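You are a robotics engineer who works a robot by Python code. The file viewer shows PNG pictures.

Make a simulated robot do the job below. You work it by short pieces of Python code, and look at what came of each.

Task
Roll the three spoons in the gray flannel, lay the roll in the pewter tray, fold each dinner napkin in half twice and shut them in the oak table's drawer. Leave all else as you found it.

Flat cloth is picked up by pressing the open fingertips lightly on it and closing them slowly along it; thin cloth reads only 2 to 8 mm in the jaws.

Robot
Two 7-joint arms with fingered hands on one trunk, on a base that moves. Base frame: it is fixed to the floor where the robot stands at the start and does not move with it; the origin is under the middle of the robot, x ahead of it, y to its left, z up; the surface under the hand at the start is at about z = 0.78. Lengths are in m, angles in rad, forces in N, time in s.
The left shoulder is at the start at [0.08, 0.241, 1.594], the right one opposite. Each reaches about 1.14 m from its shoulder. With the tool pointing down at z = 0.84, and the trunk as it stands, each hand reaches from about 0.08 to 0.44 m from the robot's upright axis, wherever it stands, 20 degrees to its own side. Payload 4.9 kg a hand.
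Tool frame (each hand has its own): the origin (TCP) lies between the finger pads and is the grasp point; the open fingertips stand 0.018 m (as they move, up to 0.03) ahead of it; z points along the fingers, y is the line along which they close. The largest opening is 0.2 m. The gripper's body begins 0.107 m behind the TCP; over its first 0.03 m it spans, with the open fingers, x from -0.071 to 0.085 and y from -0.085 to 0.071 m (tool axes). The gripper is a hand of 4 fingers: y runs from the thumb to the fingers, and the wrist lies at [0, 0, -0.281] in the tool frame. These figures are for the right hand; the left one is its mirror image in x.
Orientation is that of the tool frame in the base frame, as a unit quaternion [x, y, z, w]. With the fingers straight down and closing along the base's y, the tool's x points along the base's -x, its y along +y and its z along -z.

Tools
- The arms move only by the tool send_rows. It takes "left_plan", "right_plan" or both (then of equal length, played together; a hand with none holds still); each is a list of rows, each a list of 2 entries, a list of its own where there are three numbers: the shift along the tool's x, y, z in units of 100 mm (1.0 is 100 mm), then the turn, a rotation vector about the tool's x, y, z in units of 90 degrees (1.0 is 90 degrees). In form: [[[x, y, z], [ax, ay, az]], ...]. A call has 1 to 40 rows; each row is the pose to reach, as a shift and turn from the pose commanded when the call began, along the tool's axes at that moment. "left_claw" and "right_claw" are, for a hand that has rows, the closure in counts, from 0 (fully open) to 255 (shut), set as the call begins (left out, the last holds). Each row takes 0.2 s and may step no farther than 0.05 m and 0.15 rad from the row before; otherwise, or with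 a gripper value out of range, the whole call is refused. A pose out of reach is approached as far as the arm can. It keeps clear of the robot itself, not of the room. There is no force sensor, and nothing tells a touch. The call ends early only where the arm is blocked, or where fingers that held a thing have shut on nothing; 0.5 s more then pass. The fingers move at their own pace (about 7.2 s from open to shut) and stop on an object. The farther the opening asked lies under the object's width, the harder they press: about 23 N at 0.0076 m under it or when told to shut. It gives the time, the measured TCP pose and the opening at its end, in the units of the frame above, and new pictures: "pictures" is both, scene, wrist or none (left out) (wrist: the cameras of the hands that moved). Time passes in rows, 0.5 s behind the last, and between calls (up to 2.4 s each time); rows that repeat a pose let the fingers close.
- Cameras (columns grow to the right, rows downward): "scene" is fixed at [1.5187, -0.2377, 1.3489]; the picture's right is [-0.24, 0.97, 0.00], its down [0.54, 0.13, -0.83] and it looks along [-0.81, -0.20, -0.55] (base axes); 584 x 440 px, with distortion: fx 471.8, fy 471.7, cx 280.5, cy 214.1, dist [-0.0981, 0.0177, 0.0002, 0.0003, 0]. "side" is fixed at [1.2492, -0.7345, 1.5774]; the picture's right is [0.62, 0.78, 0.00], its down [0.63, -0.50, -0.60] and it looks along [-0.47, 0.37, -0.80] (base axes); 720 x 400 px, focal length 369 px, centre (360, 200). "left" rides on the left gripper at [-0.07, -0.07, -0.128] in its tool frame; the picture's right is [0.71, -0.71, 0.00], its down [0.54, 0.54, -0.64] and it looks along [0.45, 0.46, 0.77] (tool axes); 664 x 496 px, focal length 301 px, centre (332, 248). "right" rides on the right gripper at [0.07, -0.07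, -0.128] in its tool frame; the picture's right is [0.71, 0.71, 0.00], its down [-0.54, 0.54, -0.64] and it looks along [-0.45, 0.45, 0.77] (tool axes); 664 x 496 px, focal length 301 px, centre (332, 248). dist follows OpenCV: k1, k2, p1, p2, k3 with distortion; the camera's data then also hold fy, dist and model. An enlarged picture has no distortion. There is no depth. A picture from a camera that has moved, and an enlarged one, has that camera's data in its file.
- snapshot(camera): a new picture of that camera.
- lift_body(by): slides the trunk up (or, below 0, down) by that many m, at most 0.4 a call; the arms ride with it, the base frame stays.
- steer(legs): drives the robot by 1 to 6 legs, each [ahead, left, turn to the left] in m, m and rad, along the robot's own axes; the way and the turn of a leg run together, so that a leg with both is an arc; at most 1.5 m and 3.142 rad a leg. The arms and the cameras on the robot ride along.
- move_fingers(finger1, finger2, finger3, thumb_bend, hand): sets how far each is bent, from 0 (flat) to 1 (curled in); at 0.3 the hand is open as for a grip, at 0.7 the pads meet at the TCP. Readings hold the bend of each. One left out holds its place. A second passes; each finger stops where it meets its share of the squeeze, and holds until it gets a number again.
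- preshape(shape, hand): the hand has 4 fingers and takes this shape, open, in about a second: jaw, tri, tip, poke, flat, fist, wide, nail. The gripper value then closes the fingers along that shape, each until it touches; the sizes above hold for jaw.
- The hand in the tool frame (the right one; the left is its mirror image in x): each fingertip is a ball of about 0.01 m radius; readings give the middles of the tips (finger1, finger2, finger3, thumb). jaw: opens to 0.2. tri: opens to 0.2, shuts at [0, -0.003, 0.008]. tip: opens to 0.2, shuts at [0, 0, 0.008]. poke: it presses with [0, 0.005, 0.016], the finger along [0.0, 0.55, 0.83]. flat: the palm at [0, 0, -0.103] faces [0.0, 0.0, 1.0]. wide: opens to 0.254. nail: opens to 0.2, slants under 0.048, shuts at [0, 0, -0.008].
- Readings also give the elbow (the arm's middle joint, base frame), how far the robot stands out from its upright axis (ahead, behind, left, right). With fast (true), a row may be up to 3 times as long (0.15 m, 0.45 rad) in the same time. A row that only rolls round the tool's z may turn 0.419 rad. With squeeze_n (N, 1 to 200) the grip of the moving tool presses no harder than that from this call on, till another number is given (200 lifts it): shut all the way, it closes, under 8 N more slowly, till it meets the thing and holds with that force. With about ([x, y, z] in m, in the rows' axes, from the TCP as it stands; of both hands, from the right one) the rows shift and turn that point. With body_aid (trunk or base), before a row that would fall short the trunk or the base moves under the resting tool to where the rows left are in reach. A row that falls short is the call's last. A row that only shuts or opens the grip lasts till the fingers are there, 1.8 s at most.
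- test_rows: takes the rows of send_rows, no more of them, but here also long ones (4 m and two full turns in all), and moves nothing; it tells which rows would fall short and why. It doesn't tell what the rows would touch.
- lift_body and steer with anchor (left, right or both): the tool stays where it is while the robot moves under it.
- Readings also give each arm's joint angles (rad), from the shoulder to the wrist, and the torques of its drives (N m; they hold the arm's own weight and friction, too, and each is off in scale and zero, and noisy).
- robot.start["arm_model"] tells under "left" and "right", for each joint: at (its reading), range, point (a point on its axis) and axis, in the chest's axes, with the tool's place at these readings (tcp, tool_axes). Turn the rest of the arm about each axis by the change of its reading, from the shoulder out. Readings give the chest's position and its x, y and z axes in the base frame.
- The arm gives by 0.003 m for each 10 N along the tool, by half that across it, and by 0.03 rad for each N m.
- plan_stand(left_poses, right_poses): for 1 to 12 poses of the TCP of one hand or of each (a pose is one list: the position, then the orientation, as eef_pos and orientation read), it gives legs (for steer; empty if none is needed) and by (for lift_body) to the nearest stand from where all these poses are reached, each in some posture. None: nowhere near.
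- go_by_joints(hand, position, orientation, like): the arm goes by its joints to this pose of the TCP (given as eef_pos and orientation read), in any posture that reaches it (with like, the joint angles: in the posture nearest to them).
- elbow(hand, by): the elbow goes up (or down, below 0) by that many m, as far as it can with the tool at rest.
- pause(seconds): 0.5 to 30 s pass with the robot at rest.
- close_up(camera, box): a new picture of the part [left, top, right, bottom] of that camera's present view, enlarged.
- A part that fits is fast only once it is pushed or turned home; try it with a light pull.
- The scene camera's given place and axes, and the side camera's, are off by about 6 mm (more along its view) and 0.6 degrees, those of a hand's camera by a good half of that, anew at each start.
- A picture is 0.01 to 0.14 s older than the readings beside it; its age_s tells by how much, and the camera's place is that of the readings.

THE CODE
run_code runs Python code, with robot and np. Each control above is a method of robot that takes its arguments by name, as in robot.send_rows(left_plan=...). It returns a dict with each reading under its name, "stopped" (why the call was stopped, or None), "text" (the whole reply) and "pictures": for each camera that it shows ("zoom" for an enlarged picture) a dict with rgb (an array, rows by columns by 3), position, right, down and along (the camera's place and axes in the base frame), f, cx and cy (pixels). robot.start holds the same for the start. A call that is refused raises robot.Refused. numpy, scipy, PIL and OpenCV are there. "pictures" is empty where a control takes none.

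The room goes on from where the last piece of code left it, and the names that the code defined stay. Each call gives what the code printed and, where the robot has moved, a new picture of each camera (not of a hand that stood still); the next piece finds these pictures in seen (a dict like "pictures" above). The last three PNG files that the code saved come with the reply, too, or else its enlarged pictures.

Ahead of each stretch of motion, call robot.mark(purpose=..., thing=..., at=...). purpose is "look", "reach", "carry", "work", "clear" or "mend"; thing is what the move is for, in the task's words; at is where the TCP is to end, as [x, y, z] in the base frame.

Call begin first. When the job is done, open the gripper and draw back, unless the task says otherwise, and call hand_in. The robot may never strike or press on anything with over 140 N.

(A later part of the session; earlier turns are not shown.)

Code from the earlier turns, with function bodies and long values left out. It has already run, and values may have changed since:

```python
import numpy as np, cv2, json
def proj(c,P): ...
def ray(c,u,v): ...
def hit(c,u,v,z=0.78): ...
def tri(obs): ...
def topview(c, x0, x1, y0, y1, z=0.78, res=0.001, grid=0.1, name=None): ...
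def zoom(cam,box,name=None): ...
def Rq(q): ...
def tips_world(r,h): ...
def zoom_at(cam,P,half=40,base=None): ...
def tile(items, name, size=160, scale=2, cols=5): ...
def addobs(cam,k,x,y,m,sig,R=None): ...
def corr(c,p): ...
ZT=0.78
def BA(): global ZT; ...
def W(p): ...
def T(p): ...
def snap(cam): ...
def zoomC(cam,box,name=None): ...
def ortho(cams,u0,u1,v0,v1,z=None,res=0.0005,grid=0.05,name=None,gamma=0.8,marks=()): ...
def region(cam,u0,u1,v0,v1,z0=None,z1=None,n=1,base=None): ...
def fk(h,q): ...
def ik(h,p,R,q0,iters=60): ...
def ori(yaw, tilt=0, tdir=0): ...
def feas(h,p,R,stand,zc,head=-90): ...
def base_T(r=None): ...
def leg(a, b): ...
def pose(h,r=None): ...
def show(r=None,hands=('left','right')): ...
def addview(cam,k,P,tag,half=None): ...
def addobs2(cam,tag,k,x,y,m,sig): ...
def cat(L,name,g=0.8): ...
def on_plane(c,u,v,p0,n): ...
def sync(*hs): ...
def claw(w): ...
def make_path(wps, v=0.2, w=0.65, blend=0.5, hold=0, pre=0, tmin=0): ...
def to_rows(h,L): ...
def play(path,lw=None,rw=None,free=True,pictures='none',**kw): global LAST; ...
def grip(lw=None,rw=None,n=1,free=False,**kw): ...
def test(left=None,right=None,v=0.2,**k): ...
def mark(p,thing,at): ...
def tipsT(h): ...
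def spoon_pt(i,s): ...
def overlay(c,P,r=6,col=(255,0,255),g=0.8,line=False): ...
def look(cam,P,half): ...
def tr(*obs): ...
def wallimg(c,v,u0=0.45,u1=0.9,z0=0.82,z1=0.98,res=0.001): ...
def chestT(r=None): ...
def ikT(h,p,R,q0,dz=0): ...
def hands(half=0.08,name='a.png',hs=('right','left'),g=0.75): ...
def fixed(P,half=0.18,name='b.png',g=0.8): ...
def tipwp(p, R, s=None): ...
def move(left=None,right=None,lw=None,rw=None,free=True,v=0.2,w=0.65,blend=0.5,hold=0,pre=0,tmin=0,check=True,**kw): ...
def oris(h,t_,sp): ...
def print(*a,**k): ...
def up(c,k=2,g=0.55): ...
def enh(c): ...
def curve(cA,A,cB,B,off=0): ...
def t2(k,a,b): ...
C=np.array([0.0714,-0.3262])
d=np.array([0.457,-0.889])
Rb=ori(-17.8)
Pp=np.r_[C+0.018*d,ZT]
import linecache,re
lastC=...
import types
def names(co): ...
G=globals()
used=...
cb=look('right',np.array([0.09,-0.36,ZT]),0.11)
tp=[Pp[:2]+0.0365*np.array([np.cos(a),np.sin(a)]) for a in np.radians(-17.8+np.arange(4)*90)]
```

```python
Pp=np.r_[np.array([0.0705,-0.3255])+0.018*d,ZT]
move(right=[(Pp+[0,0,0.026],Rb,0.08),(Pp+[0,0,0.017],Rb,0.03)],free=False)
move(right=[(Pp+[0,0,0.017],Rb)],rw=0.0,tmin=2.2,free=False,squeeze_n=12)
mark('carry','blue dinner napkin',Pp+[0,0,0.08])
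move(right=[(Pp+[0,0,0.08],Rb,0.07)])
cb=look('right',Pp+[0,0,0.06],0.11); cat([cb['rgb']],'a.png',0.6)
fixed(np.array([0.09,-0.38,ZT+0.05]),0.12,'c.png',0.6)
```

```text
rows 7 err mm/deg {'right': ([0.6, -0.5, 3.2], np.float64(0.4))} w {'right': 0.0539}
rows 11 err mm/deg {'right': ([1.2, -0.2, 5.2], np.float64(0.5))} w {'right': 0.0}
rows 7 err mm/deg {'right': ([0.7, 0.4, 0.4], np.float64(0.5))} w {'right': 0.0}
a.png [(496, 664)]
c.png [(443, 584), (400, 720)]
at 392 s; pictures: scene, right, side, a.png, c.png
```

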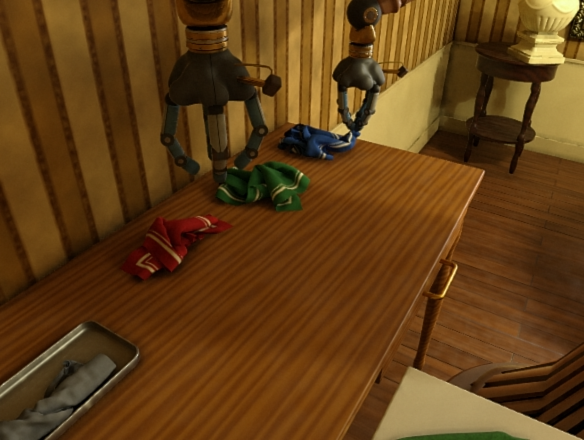

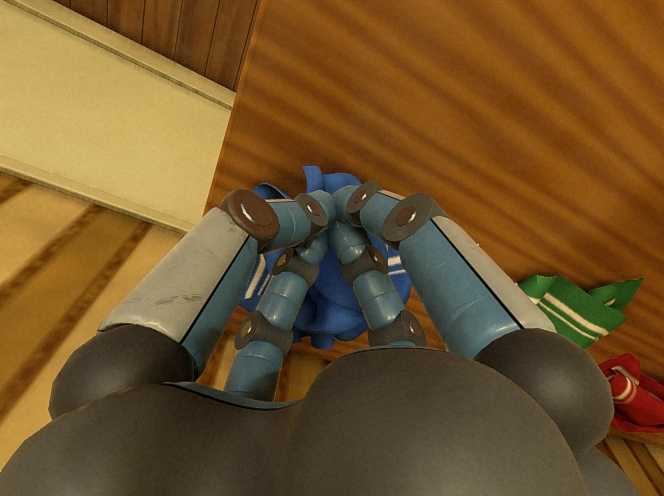

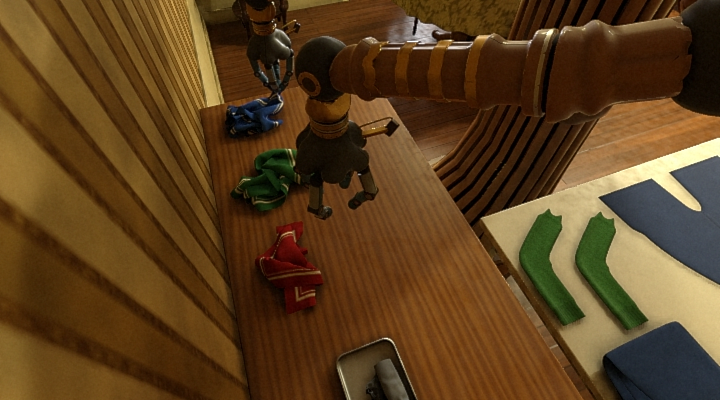

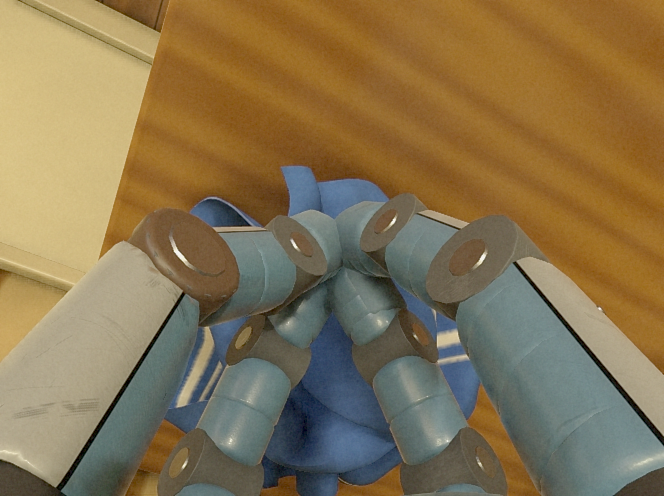

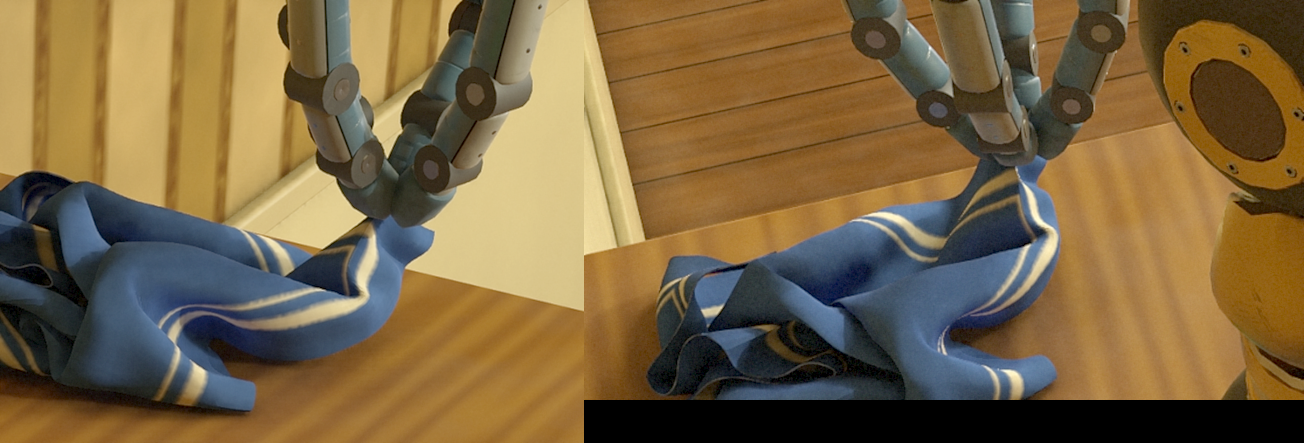

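```python
Rh=ori(-17.8,35,-55)
mark('carry','blue dinner napkin',[0.22,-0.17,ZT+0.50])
Rw=[([0.10,-0.37,ZT+0.25],ori(-17.8,10,-55),0.2),([0.14,-0.36,ZT+0.43],ori(-17.8,28,-55),0.2),([0.20,-0.33,ZT+0.50],Rh,0.15)]
move(right=Rw)
b=base_T(); LAST=robot.steer(legs=[leg(b,(0.366,0.52,-np.pi/2))]); sync(); show()
P=pose('right')[0]-[0,0,0.24]
cs=fixed(P,0.36,'a.png',0.6)
c2=snap('left'); cat([c2['rgb']],'b.png',0.6)
```

```text
rows 15 err mm/deg {'right': ([-0.3, -0.1, -0.2], np.float64(0.2))} w {'right': 0.0}
t 397.1 stopped None base [ 0.366  0.523 -1.567] chest z 1.4234
left [ 0.6631 -0.1583  0.9997] y [-0.7  -0.71  0.  ] z [-0. -0. -1.] w 0.0552 jaw q [ 0.9   1.57 -1.88  1.75  1.5  -1.26  0.08] elb [0.93 0.14 1.41]
right [ 0.2027 -0.1616  1.2794] y [ 0.87 -0.18  0.46] z [ 0.33 -0.47 -0.82] w 0.0 jaw q [ 1.08  1.75 -1.46  2.17  1.45 -1.03 -0.07] elb [-0.24  0.2   1.51]
a.png [(443, 584), (400, 720)]
b.png [(496, 664)]
at 398 s; pictures: scene, right, left, side, a.png, b.png
```

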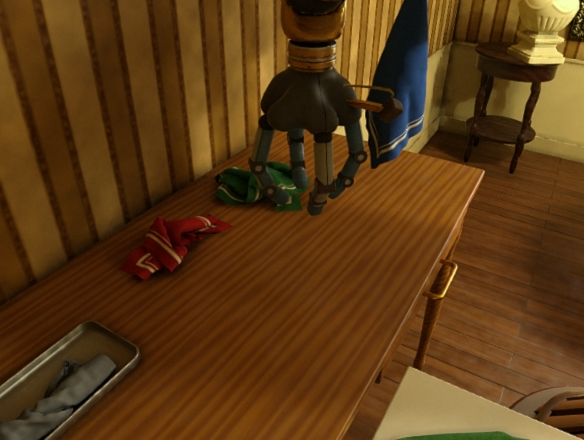

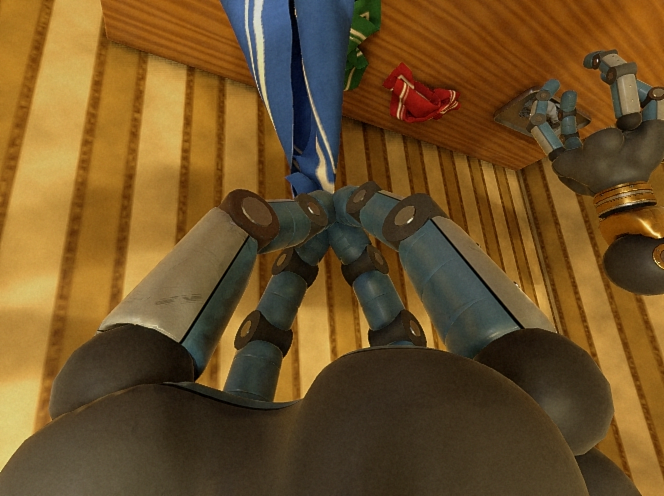

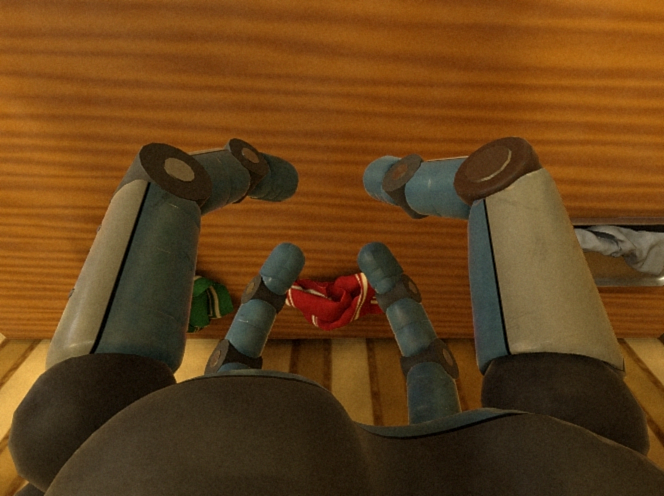

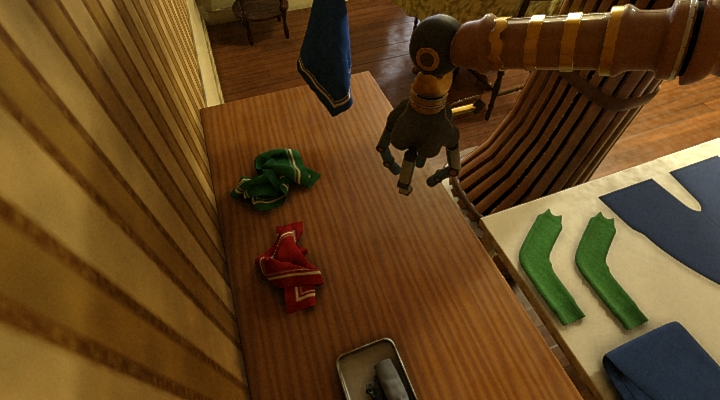

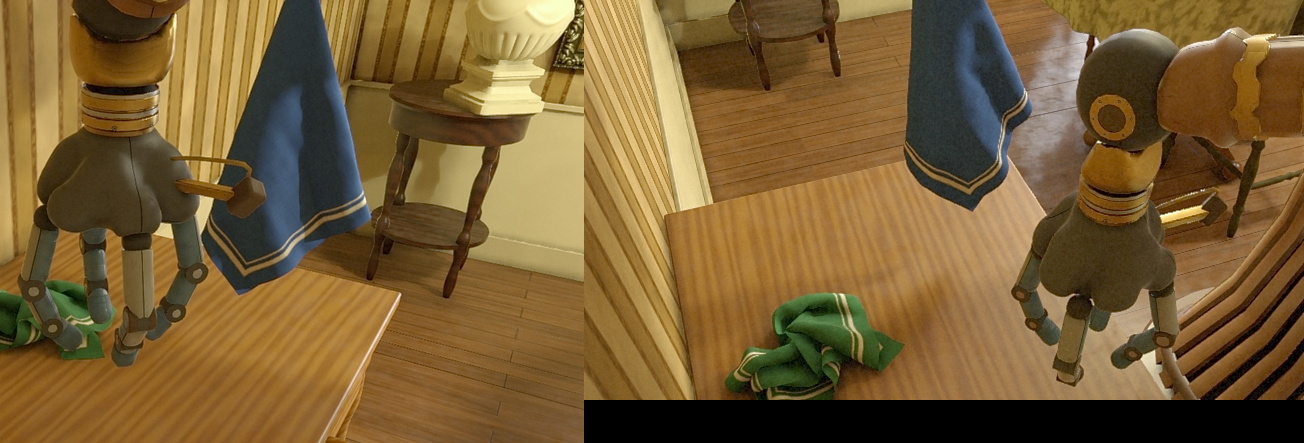

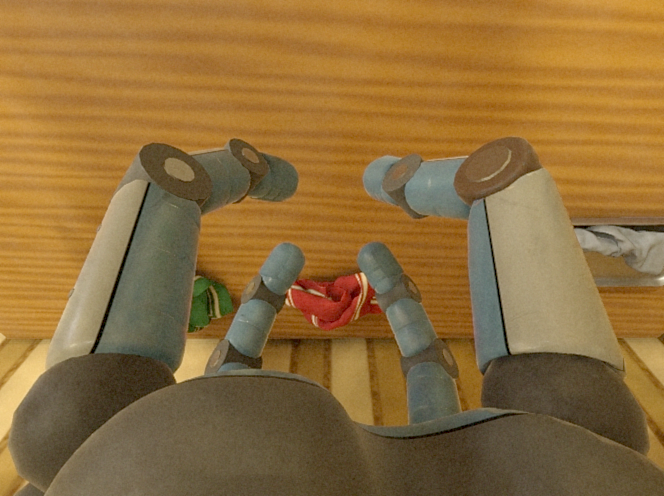

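```python
Pb=tr((cs[0],239,294),(cs[1],972-584,210)); print(np.linalg.norm(Pb-(pose('right')[0]+pose('right')[1][:,2]*0.012)))
tr((cs[0],372,213),(cs[1],1031-584,113))
tr((cs[0],201,240),(cs[1],904-584,160))
P=np.array([0.2,-0.16,ZT+0.2]); cs=fixed(P,0.15,'a.png',0.6)
c1=snap('right'); cat([c1['rgb']],'b.png',0.6)
```

```text
[ 0.2981 -0.1588  0.097 ] err 11.6
0.4039889216011226
[ 0.2208 -0.0362  0.1978] err 3.7
[ 0.2333 -0.2397  0.1433] err 24.3
a.png [(443, 584), (400, 720)]
b.png [(496, 664)]
at 401 s; pictures: a.png, b.png
```

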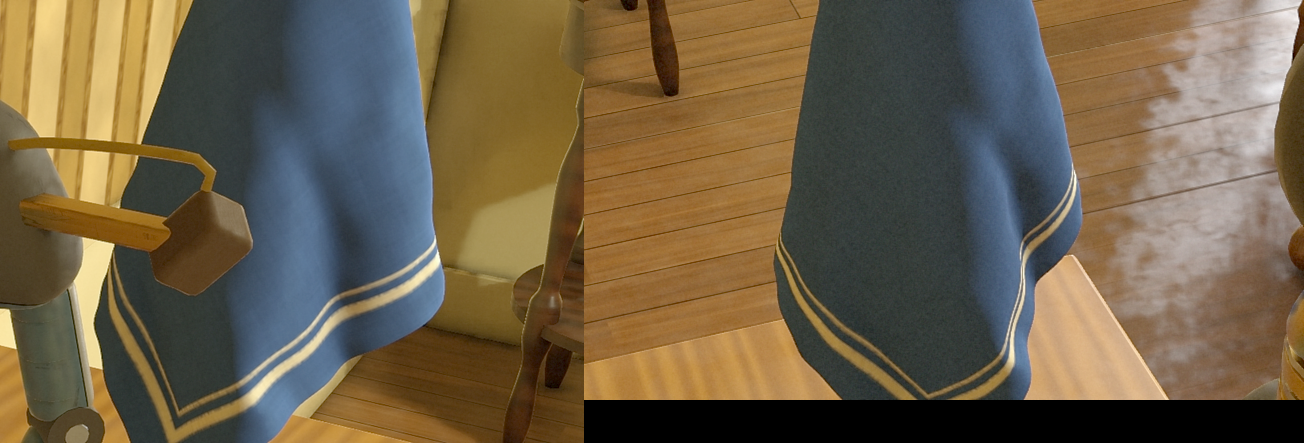

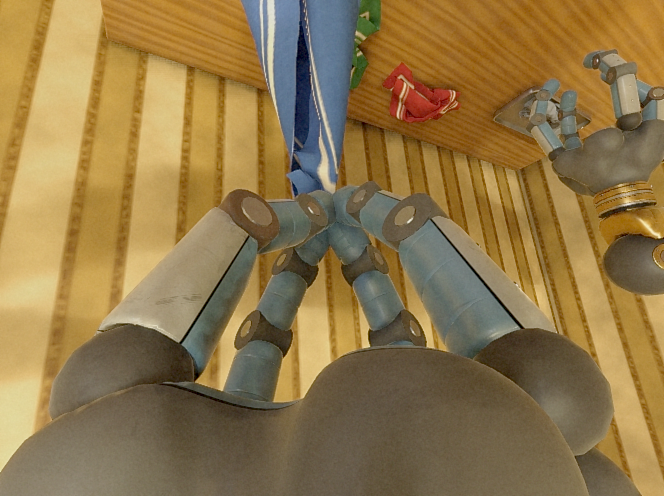

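```python
def aim(zdir,camdir,h):
    # tool z along zdir, the hand's camera on the side camdir
    z=np.array(zdir,float); z/=np.linalg.norm(z); c=np.array(camdir,float); c-=z*(c@z); c/=np.linalg.norm(c); s=np.cross(z,c)
    if h=='right': x=(c+s)/2**.5; y=(-c+s)/2**.5
    else: x=(-c+s)/2**.5; y=(-c-s)/2**.5
    return np.stack([x,y,z],1)
def dirn(az,el=0): az,el=np.radians([az,el]); return np.array([np.cos(az)*np.cos(el),np.sin(az)*np.cos(el),np.sin(el)])
print(np.abs(aim([0,0,-1],[0,1,0],'left')-ori(-135)).max(),np.abs(aim([0,0,-1],[0,1,0],'right')-ori(-45)).max())
Rl=aim(dirn(-130,-15),[0,0,-1],'left')
Rl2=aim(dirn(-130,-15),dirn(140),'left')
for R_ in (Rl,Rl2):
    q,e,el=ikT('left',[0.40,0.0,ZT+0.25],R_,np.array(LAST['left_joint angles'])); print(np.round(q,2),e,np.round(el,2))
test(right=[([0.20,-0.16,ZT+0.50],ori(-75,28,-45)),([0.20,-0.16,ZT+0.50],ori(-128,20,-30))],left=[([0.55,-0.08,ZT+0.24],ori(-135,40,-130)),([0.40,0.0,ZT+0.25],Rl2)])
```

```text
1.1102230246251565e-16 1.1102230246251565e-16
[ 1.83  0.71 -2.48  2.37  0.09 -0.47 -0.44] 5.032606305571612e-05 [0.87 0.49 1.06]
[ 1.82  0.72 -2.48  2.37  0.06 -0.47  1.16] 0.0004143366554778571 [0.88 0.49 1.07]
TEST 19 every row is in reach
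left fingertips at the last pose, as now bent (base frame): [[0.706, -0.091, 1.052], [0.733, -0.136, 1.052], [0.745, -0.129, 1.001], [0.718, -0.084, 1.001]]
right fingertips at the last pose, as now bent (base frame): [[0.499, -0.206, 1.274], [0.486, -0.201, 1.271], [0.487, -0.188, 1.266], [0.499, -0.192, 1.272]]
at 404 s; pictures: scene, side
```

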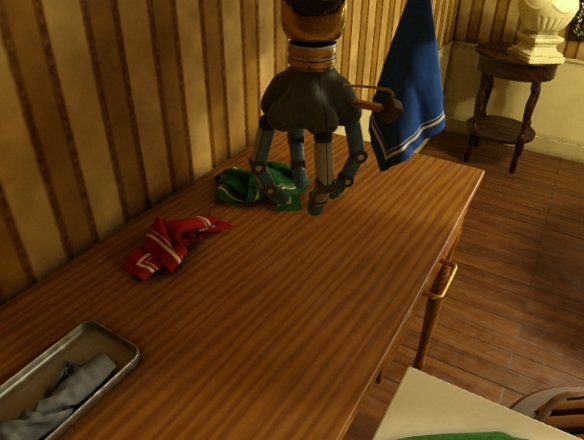

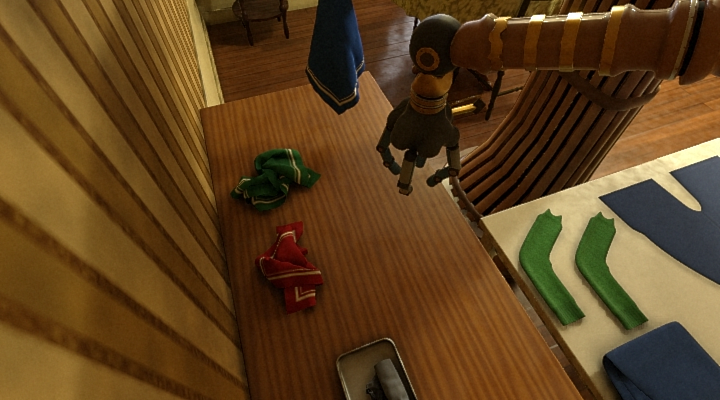

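```python
Rl=aim(dirn(-125,-22),[0,0,-1],'left')
mark('reach','blue dinner napkin (second corner)',[0.40,-0.03,ZT+0.18])
move(right=[([0.20,-0.17,ZT+0.47],ori(-72,26,-45)),([0.20,-0.19,ZT+0.385],ori(-125,15,-30))],left=[([0.56,-0.08,ZT+0.21],aim(dirn(-125,-55),dirn(55),'left')),([0.42,-0.02,ZT+0.18],Rl)],w=0.5,hold=5)
show()
P=np.array([0.22,-0.19,ZT+0.15]); cs=fixed(P,0.19,'a.png',0.6)
c2=snap('left'); c1=snap('right'); cat([c1['rgb'],c2['rgb']],'b.png',0.6)
```

```text
rows 27 err mm/deg {'left': ([-0.3, -0.5, -0.3], np.float64(0.3)), 'right': ([-0.6, -0.1, -0.2], np.float64(0.3))} w {'left': 0.0552, 'right': 0.0015}
t 410.6 stopped None base [ 0.366  0.522 -1.567] chest z 1.424
left [ 0.4197 -0.0205  0.9589] y [-0.73  0.19  0.65] z [-0.54 -0.76 -0.38] w 0.0552 jaw q [ 1.61  0.81 -2.44  2.27 -0.26 -0.56  0.03] elb [0.91 0.43 1.09]
right [ 0.1994 -0.1901  1.164 ] y [-0.57 -0.82 -0.02] z [ 0.22 -0.13 -0.97] w 0.0015 jaw q [ 0.85  1.69 -1.64  1.83  1.69 -1.21  1.57] elb [-0.18  0.12  1.47]
a.png [(443, 584), (400, 720)]
b.png [(496, 664), (496, 664)]
at 411 s; pictures: scene, right, left, side, a.png, b.png
```

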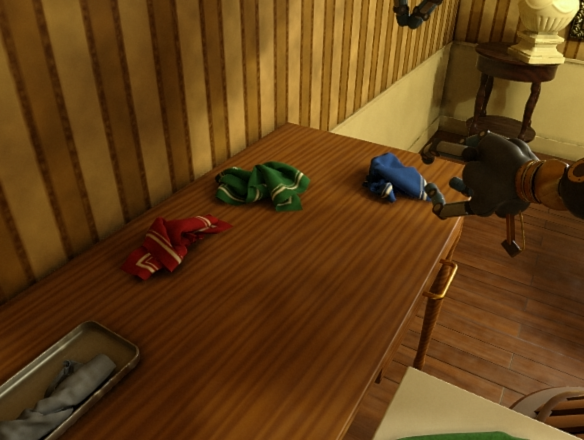

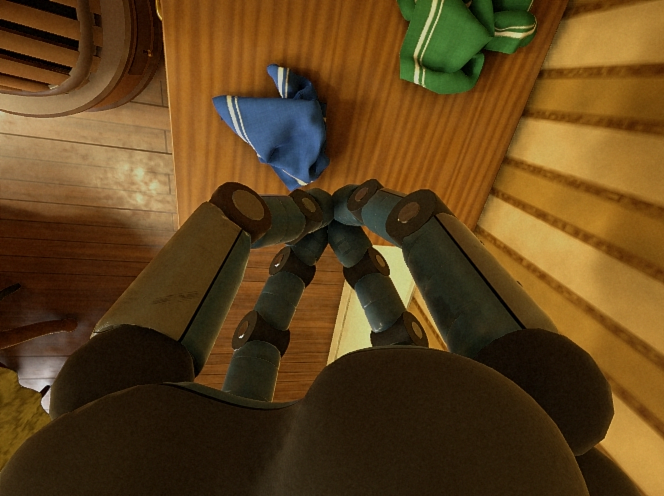

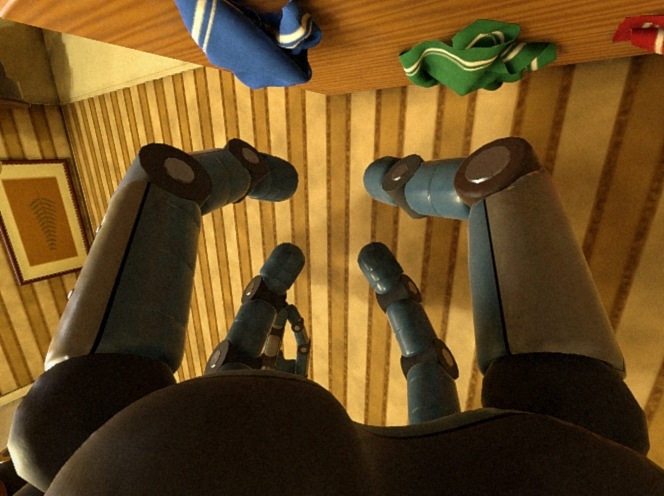

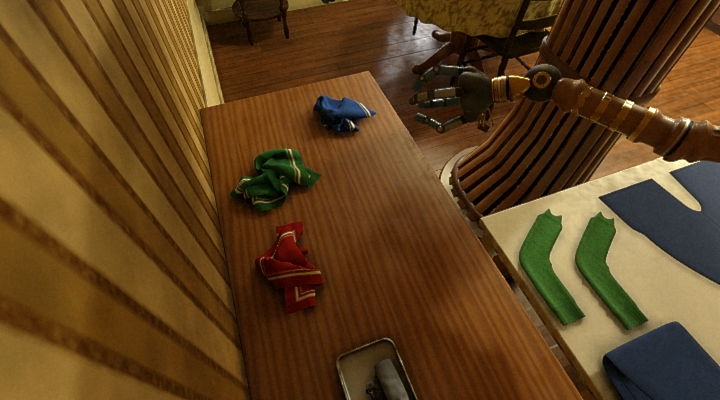

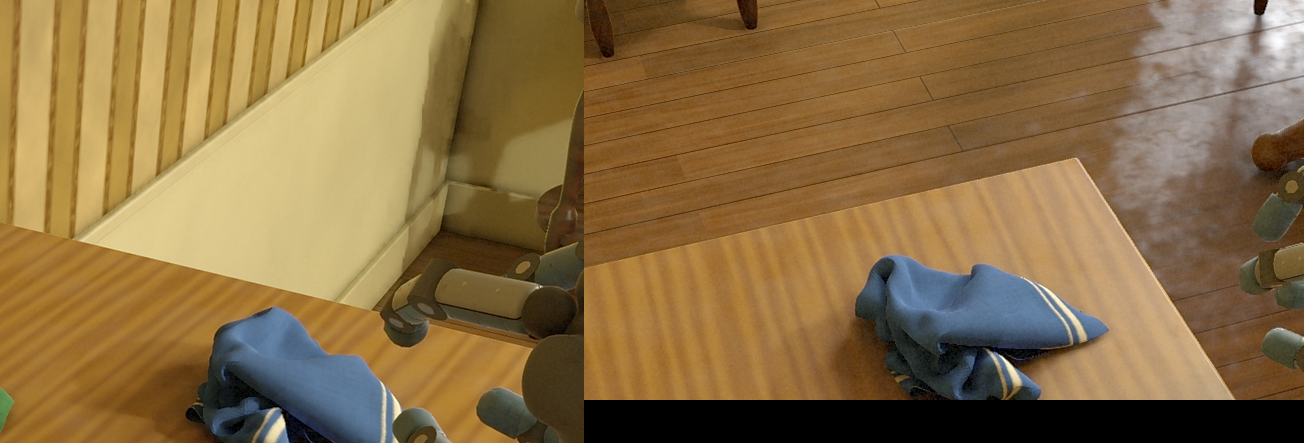

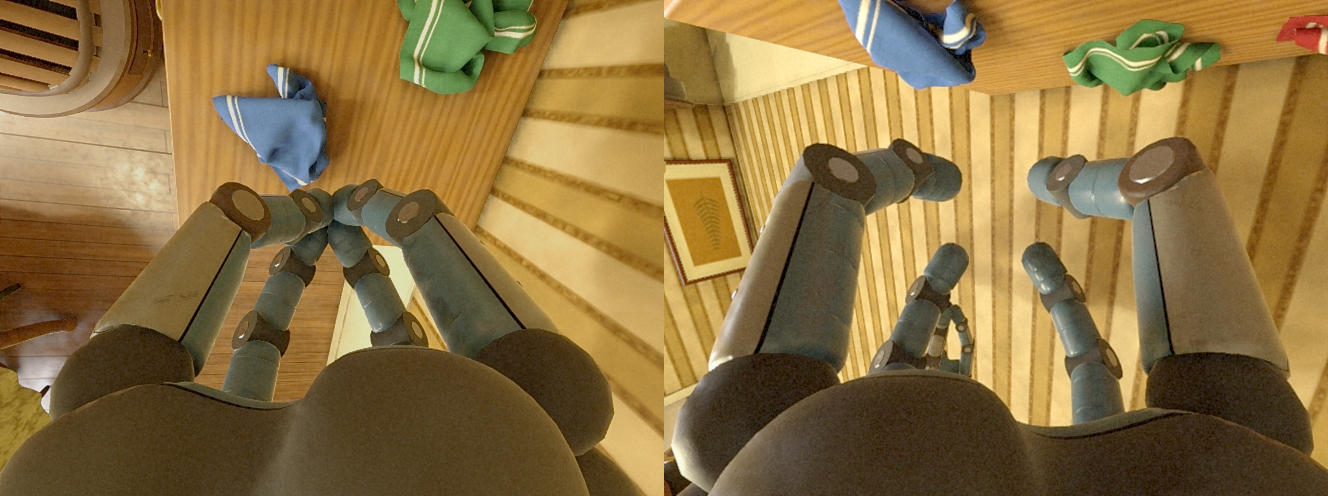

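```python
P=np.array([0.20,-0.15,ZT+0.02]); cs=fixed(P,0.13,'a.png',0.55)
c1=look('right',P,0.13); c2=look('left',P,0.14); cat([c1['rgb'],c2['rgb']],'b.png',0.55)
ortho([c1],0.05,0.35,-0.28,0.0,z=ZT+0.01,res=0.0004,grid=0.02,name='c.png',gamma=0.6)
```

```text
a.png [(443, 584), (400, 720)]
b.png [(496, 664), (496, 664)]
at 411 s; pictures: a.png, b.png, c.png
```

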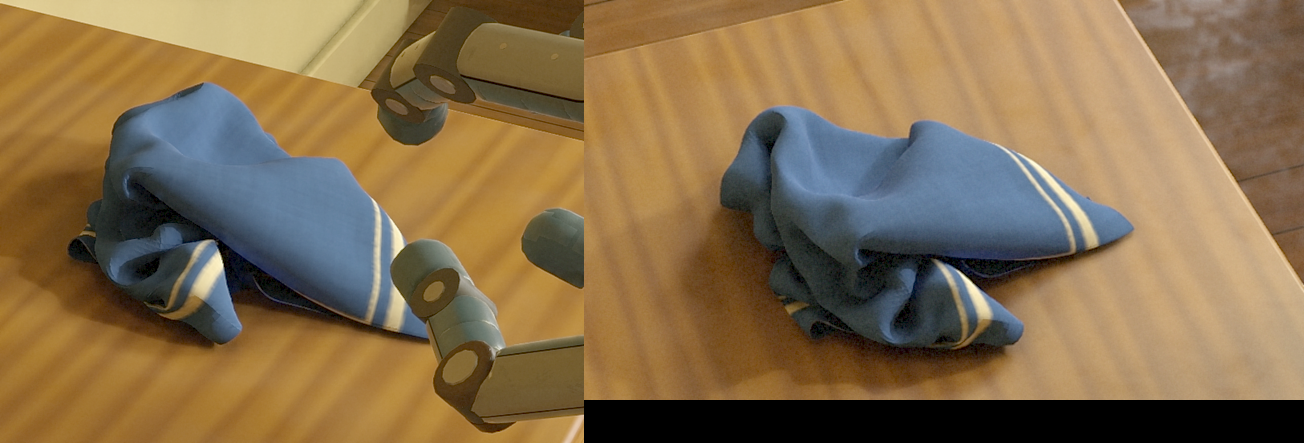

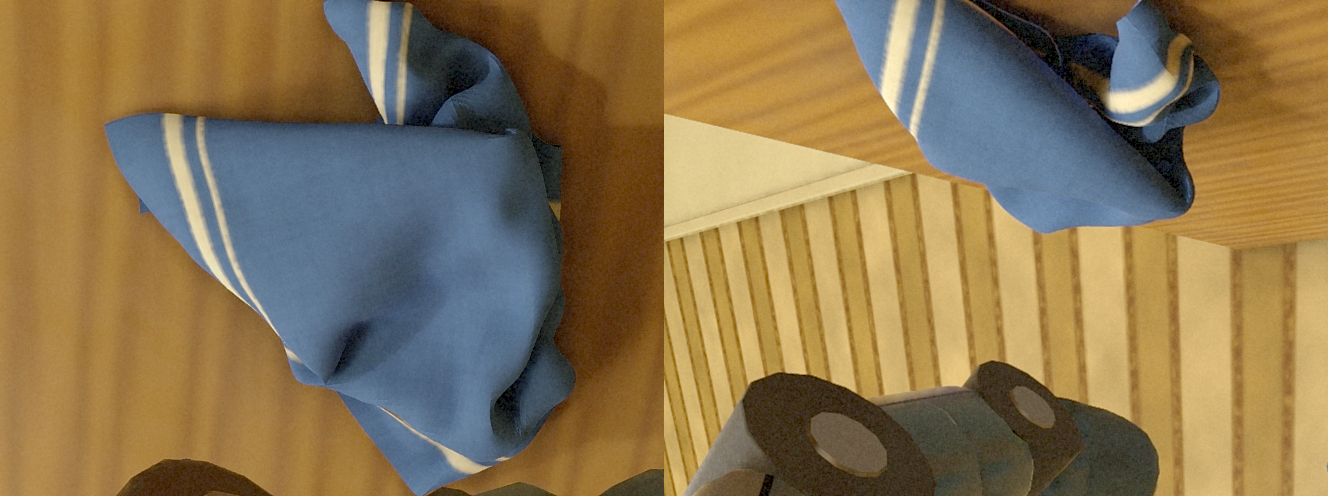

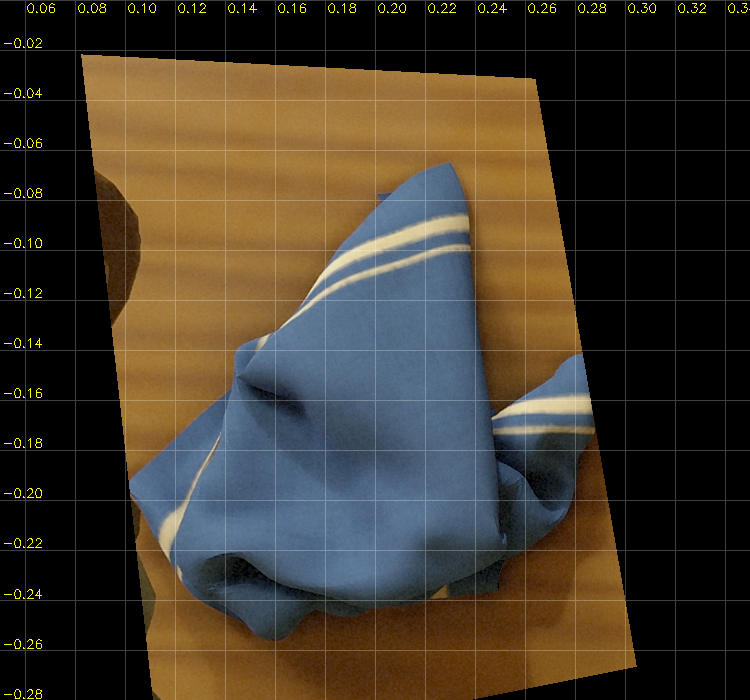

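```python
A=[look('scene',np.array([0.26,-0.15,ZT+0.015]),0.06),look('side',np.array([0.26,-0.15,ZT+0.015]),0.085)]
cat([enh(c) for c in A],'a.png',0.7)
B=[look('left',np.array([0.25,-0.15,ZT+0.015]),0.08),look('right',np.array([0.13,-0.18,ZT+0.015]),0.07)]
cat([enh(c) for c in B],'b.png',0.7)
B2=[look('right',np.array([0.215,-0.09,ZT+0.015]),0.05),look('side',np.array([0.215,-0.09,ZT+0.015]),0.07)]
cat([enh(c) for c in B2],'c.png',0.7)
tr((cs[1],1132-584,228),(c1,106,126))
tr((cs[0],222,344),(cs[1],1012-584,343),(c2,1138-664,2))
tr((cs[0],215,241),(cs[1],935-584,259),(c2,1105-664,105))
tr((cs[0],333,158),(cs[1],922-584,122),(c1,325,384))
tr((cs[0],207,84),(cs[1],785-584,107),(c2,1045-664,232))
```

```text
a.png [(443, 584), (400, 720)]
b.png [(496, 664), (496, 664)]
c.png [(496, 664), (400, 720)]
[ 0.2291 -0.0632  0.0018] err 1.1
[ 0.2865 -0.1462  0.0043] err 2.6
[ 0.2433 -0.1694  0.0257] err 1.0
[ 0.1513 -0.1478  0.033 ] err 3.5
[ 0.152  -0.213   0.0567] err 1.8
at 411 s; pictures: a.png, b.png, c.png
```

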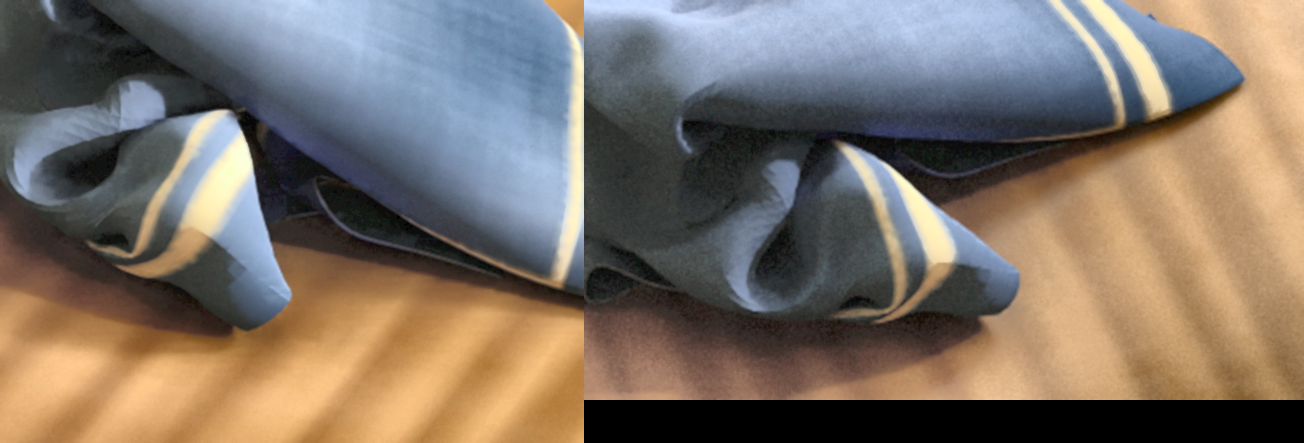

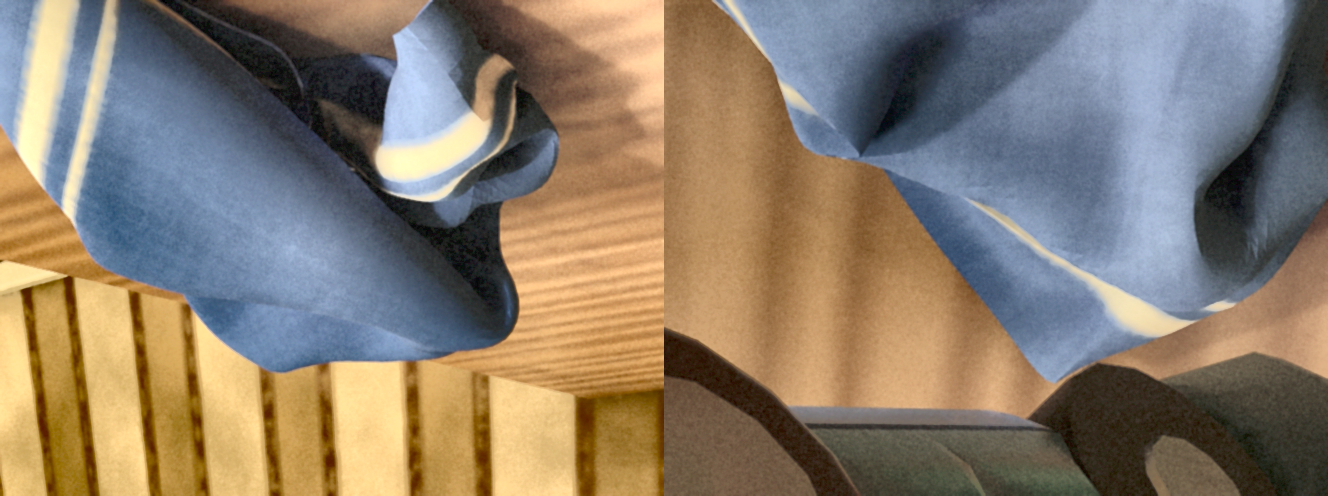

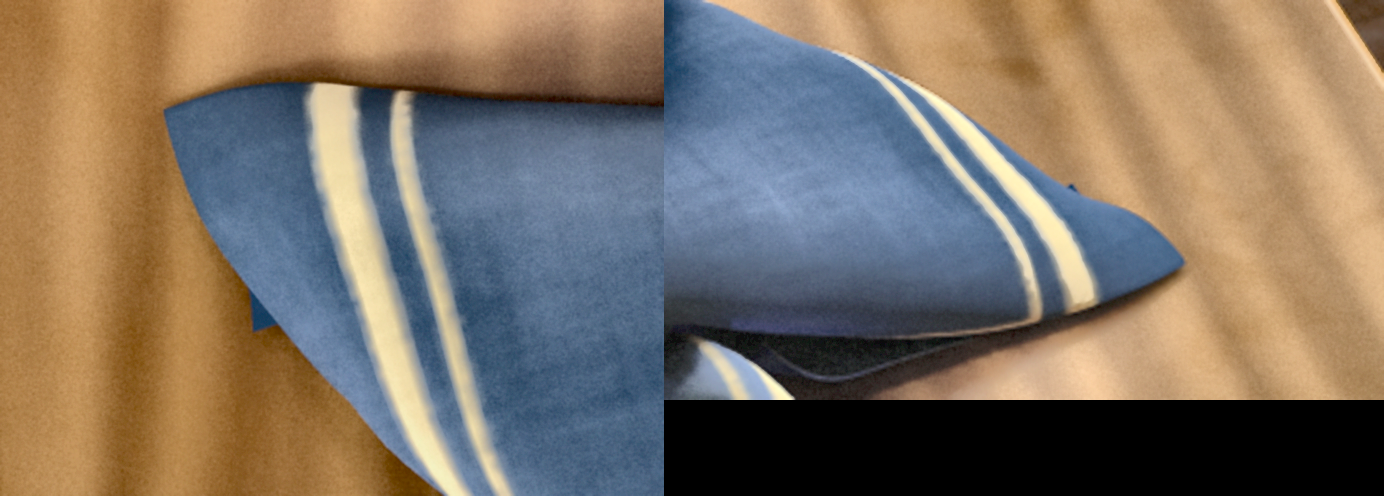

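```python
Rb=ori(-65); Pp=np.array([0.217,-0.077,ZT])
mark('mend','blue dinner napkin',Pp+[0,0,0.019])
move(right=[(Pp+[0,-0.02,0.16],ori(-80,4,-30),0.22),(Pp+[0,0,0.055],Rb,0.14),(Pp+[0,0,0.0188],Rb,0.06)],rw=0.05,free=False)
move(right=[(Pp+[0,0,0.0188],Rb)],rw=0.0,tmin=2.2,free=False,squeeze_n=20)
mark('carry','blue dinner napkin',[0.21,-0.15,ZT+0.2])
move(right=[(Pp+[0,-0.005,0.06],Rb,0.08),([0.21,-0.14,ZT+0.2],ori(-80,5,-30),0.14)])
cb=look('right',pose('right')[0]-[0,0,0.04],0.13); cat([cb['rgb']],'b.png',0.6)
cs=fixed(np.array([0.21,-0.15,ZT+0.11]),0.17,'a.png',0.6)
```

```text
rows 16 err mm/deg {'right': ([1.6, -1.4, 1.8], np.float64(0.6))} w {'right': 0.0518}
rows 11 err mm/deg {'right': ([2.1, -0.5, 3.3], np.float64(0.5))} w {'right': 0.0003}
rows 11 err mm/deg {'right': ([0.4, -0.8, 0.5], np.float64(0.2))} w {'right': 0.0}
b.png [(496, 664)]
a.png [(443, 584), (400, 720)]
at 421 s; pictures: scene, right, side, b.png, a.png
```

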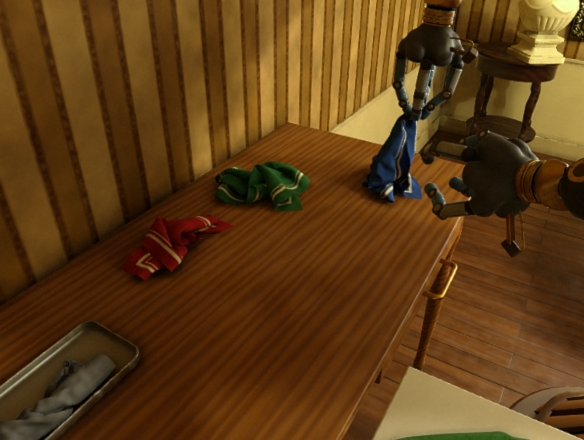

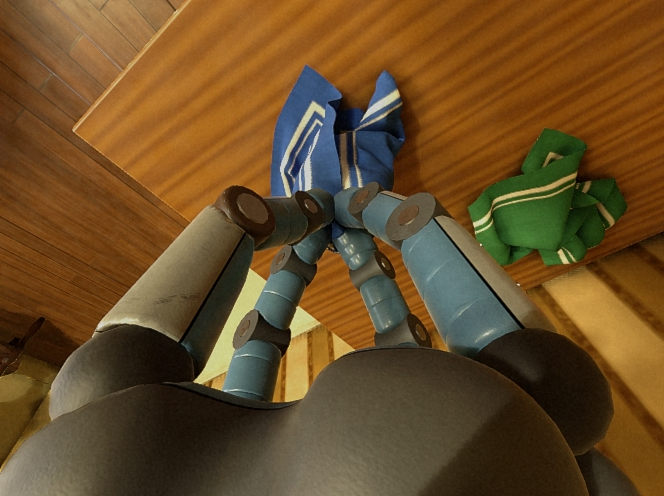

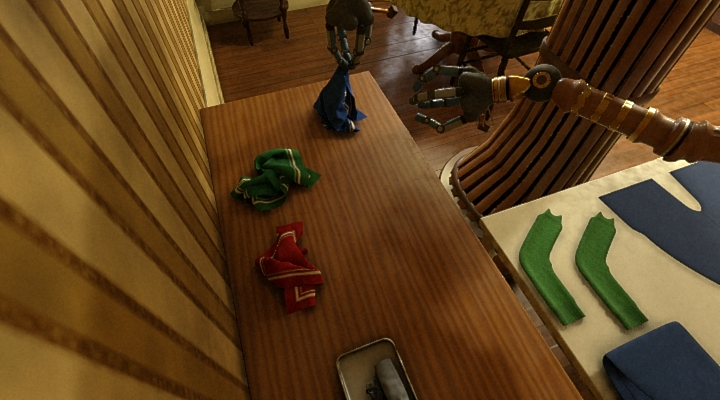

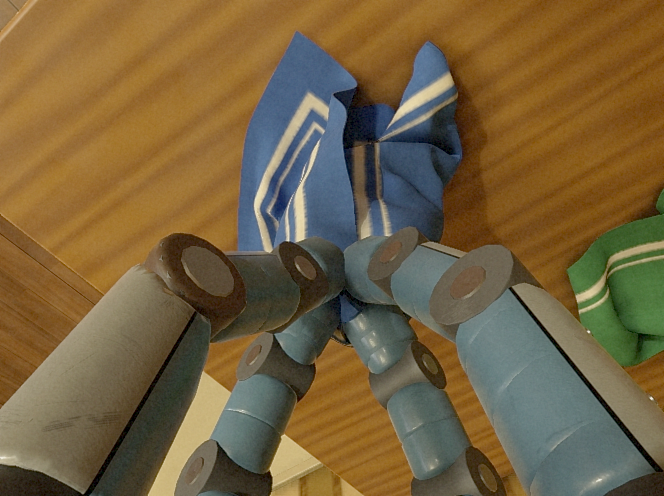

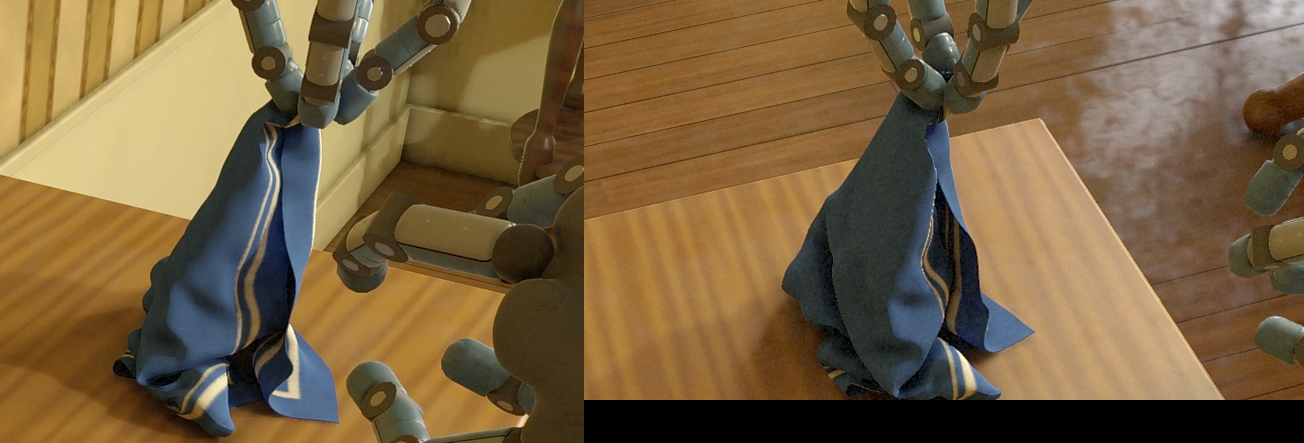

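```python
mark('carry','blue dinner napkin',[0.2,-0.17,ZT+0.375])
move(right=[([0.2,-0.17,ZT+0.375],ori(-100,12,-30),0.1)],blend=0.8)
cs=fixed(np.array([0.21,-0.16,ZT+0.15]),0.2,'a.png',0.55)
c1=look('right',np.array([0.21,-0.16,ZT+0.15]),0.2); c2=look('left',np.array([0.21,-0.16,ZT+0.12]),0.2); cat([c1['rgb'],c2['rgb']],'b.png',0.55)
```

```text
rows 13 err mm/deg {'right': ([-1.3, 0.9, 0.1], np.float64(0.2))} w {'right': 0.0}
a.png [(443, 584), (400, 720)]
b.png [(496, 664), (496, 664)]
at 426 s; pictures: scene, right, side, a.png, b.png
```

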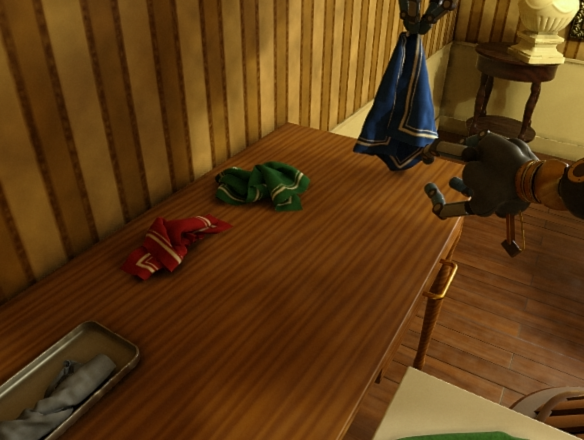

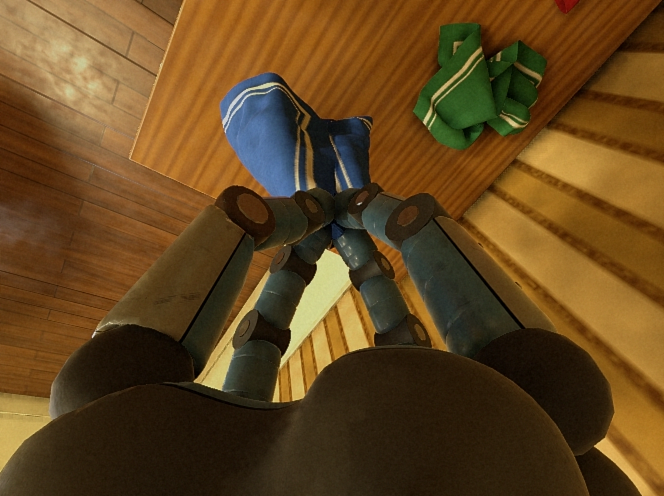

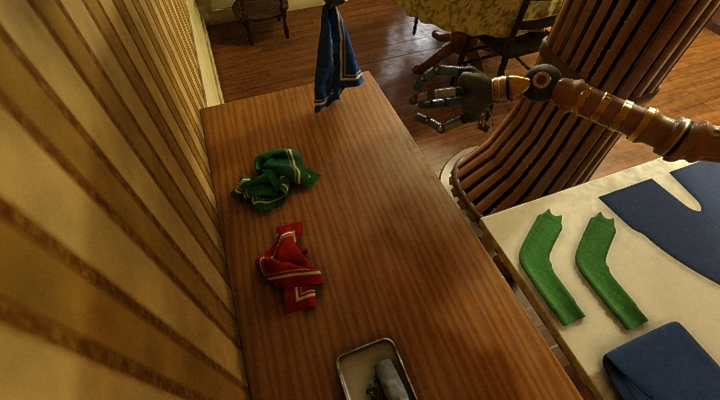

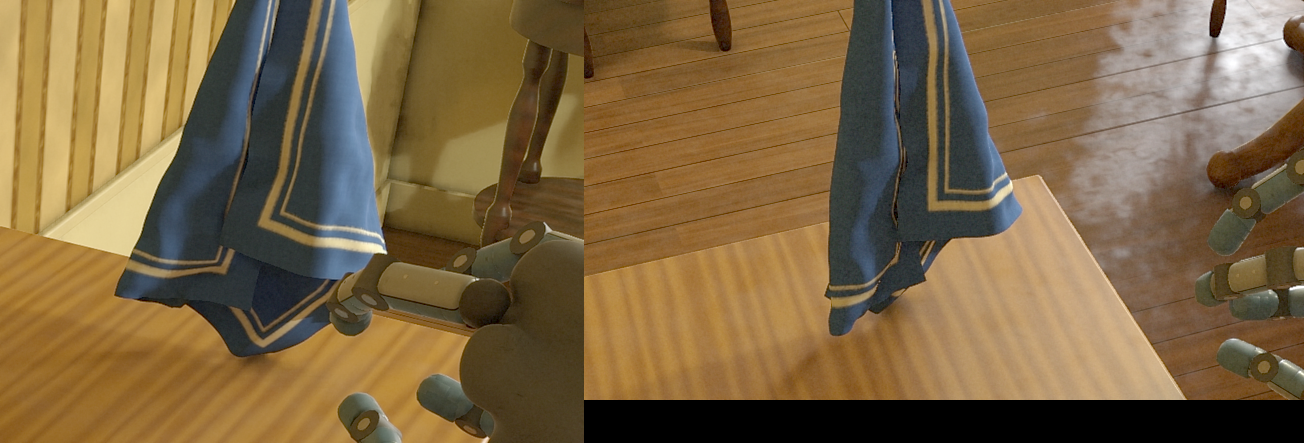

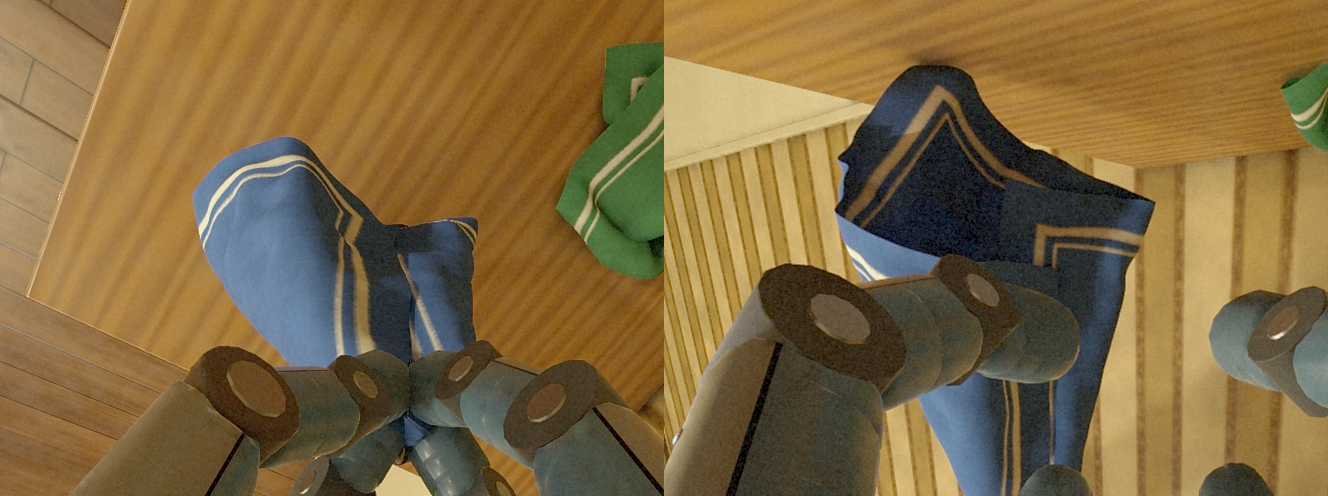

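```python
cs=fixed(np.array([0.23,-0.17,ZT+0.13]),0.11,'a.png',0.5)
c2=look('left',np.array([0.23,-0.17,ZT+0.12]),0.11); c1=look('right',np.array([0.23,-0.17,ZT+0.13]),0.11); cat([enh(c1),enh(c2)],'b.png',0.6)
cs2=fixed(pose('right')[0]-[0,0,0.03],0.06,'c.png',0.55)
```

```text
a.png [(443, 584), (400, 720)]
b.png [(496, 664), (496, 664)]
c.png [(443, 584), (400, 720)]
at 426 s; pictures: a.png, b.png, c.png
```

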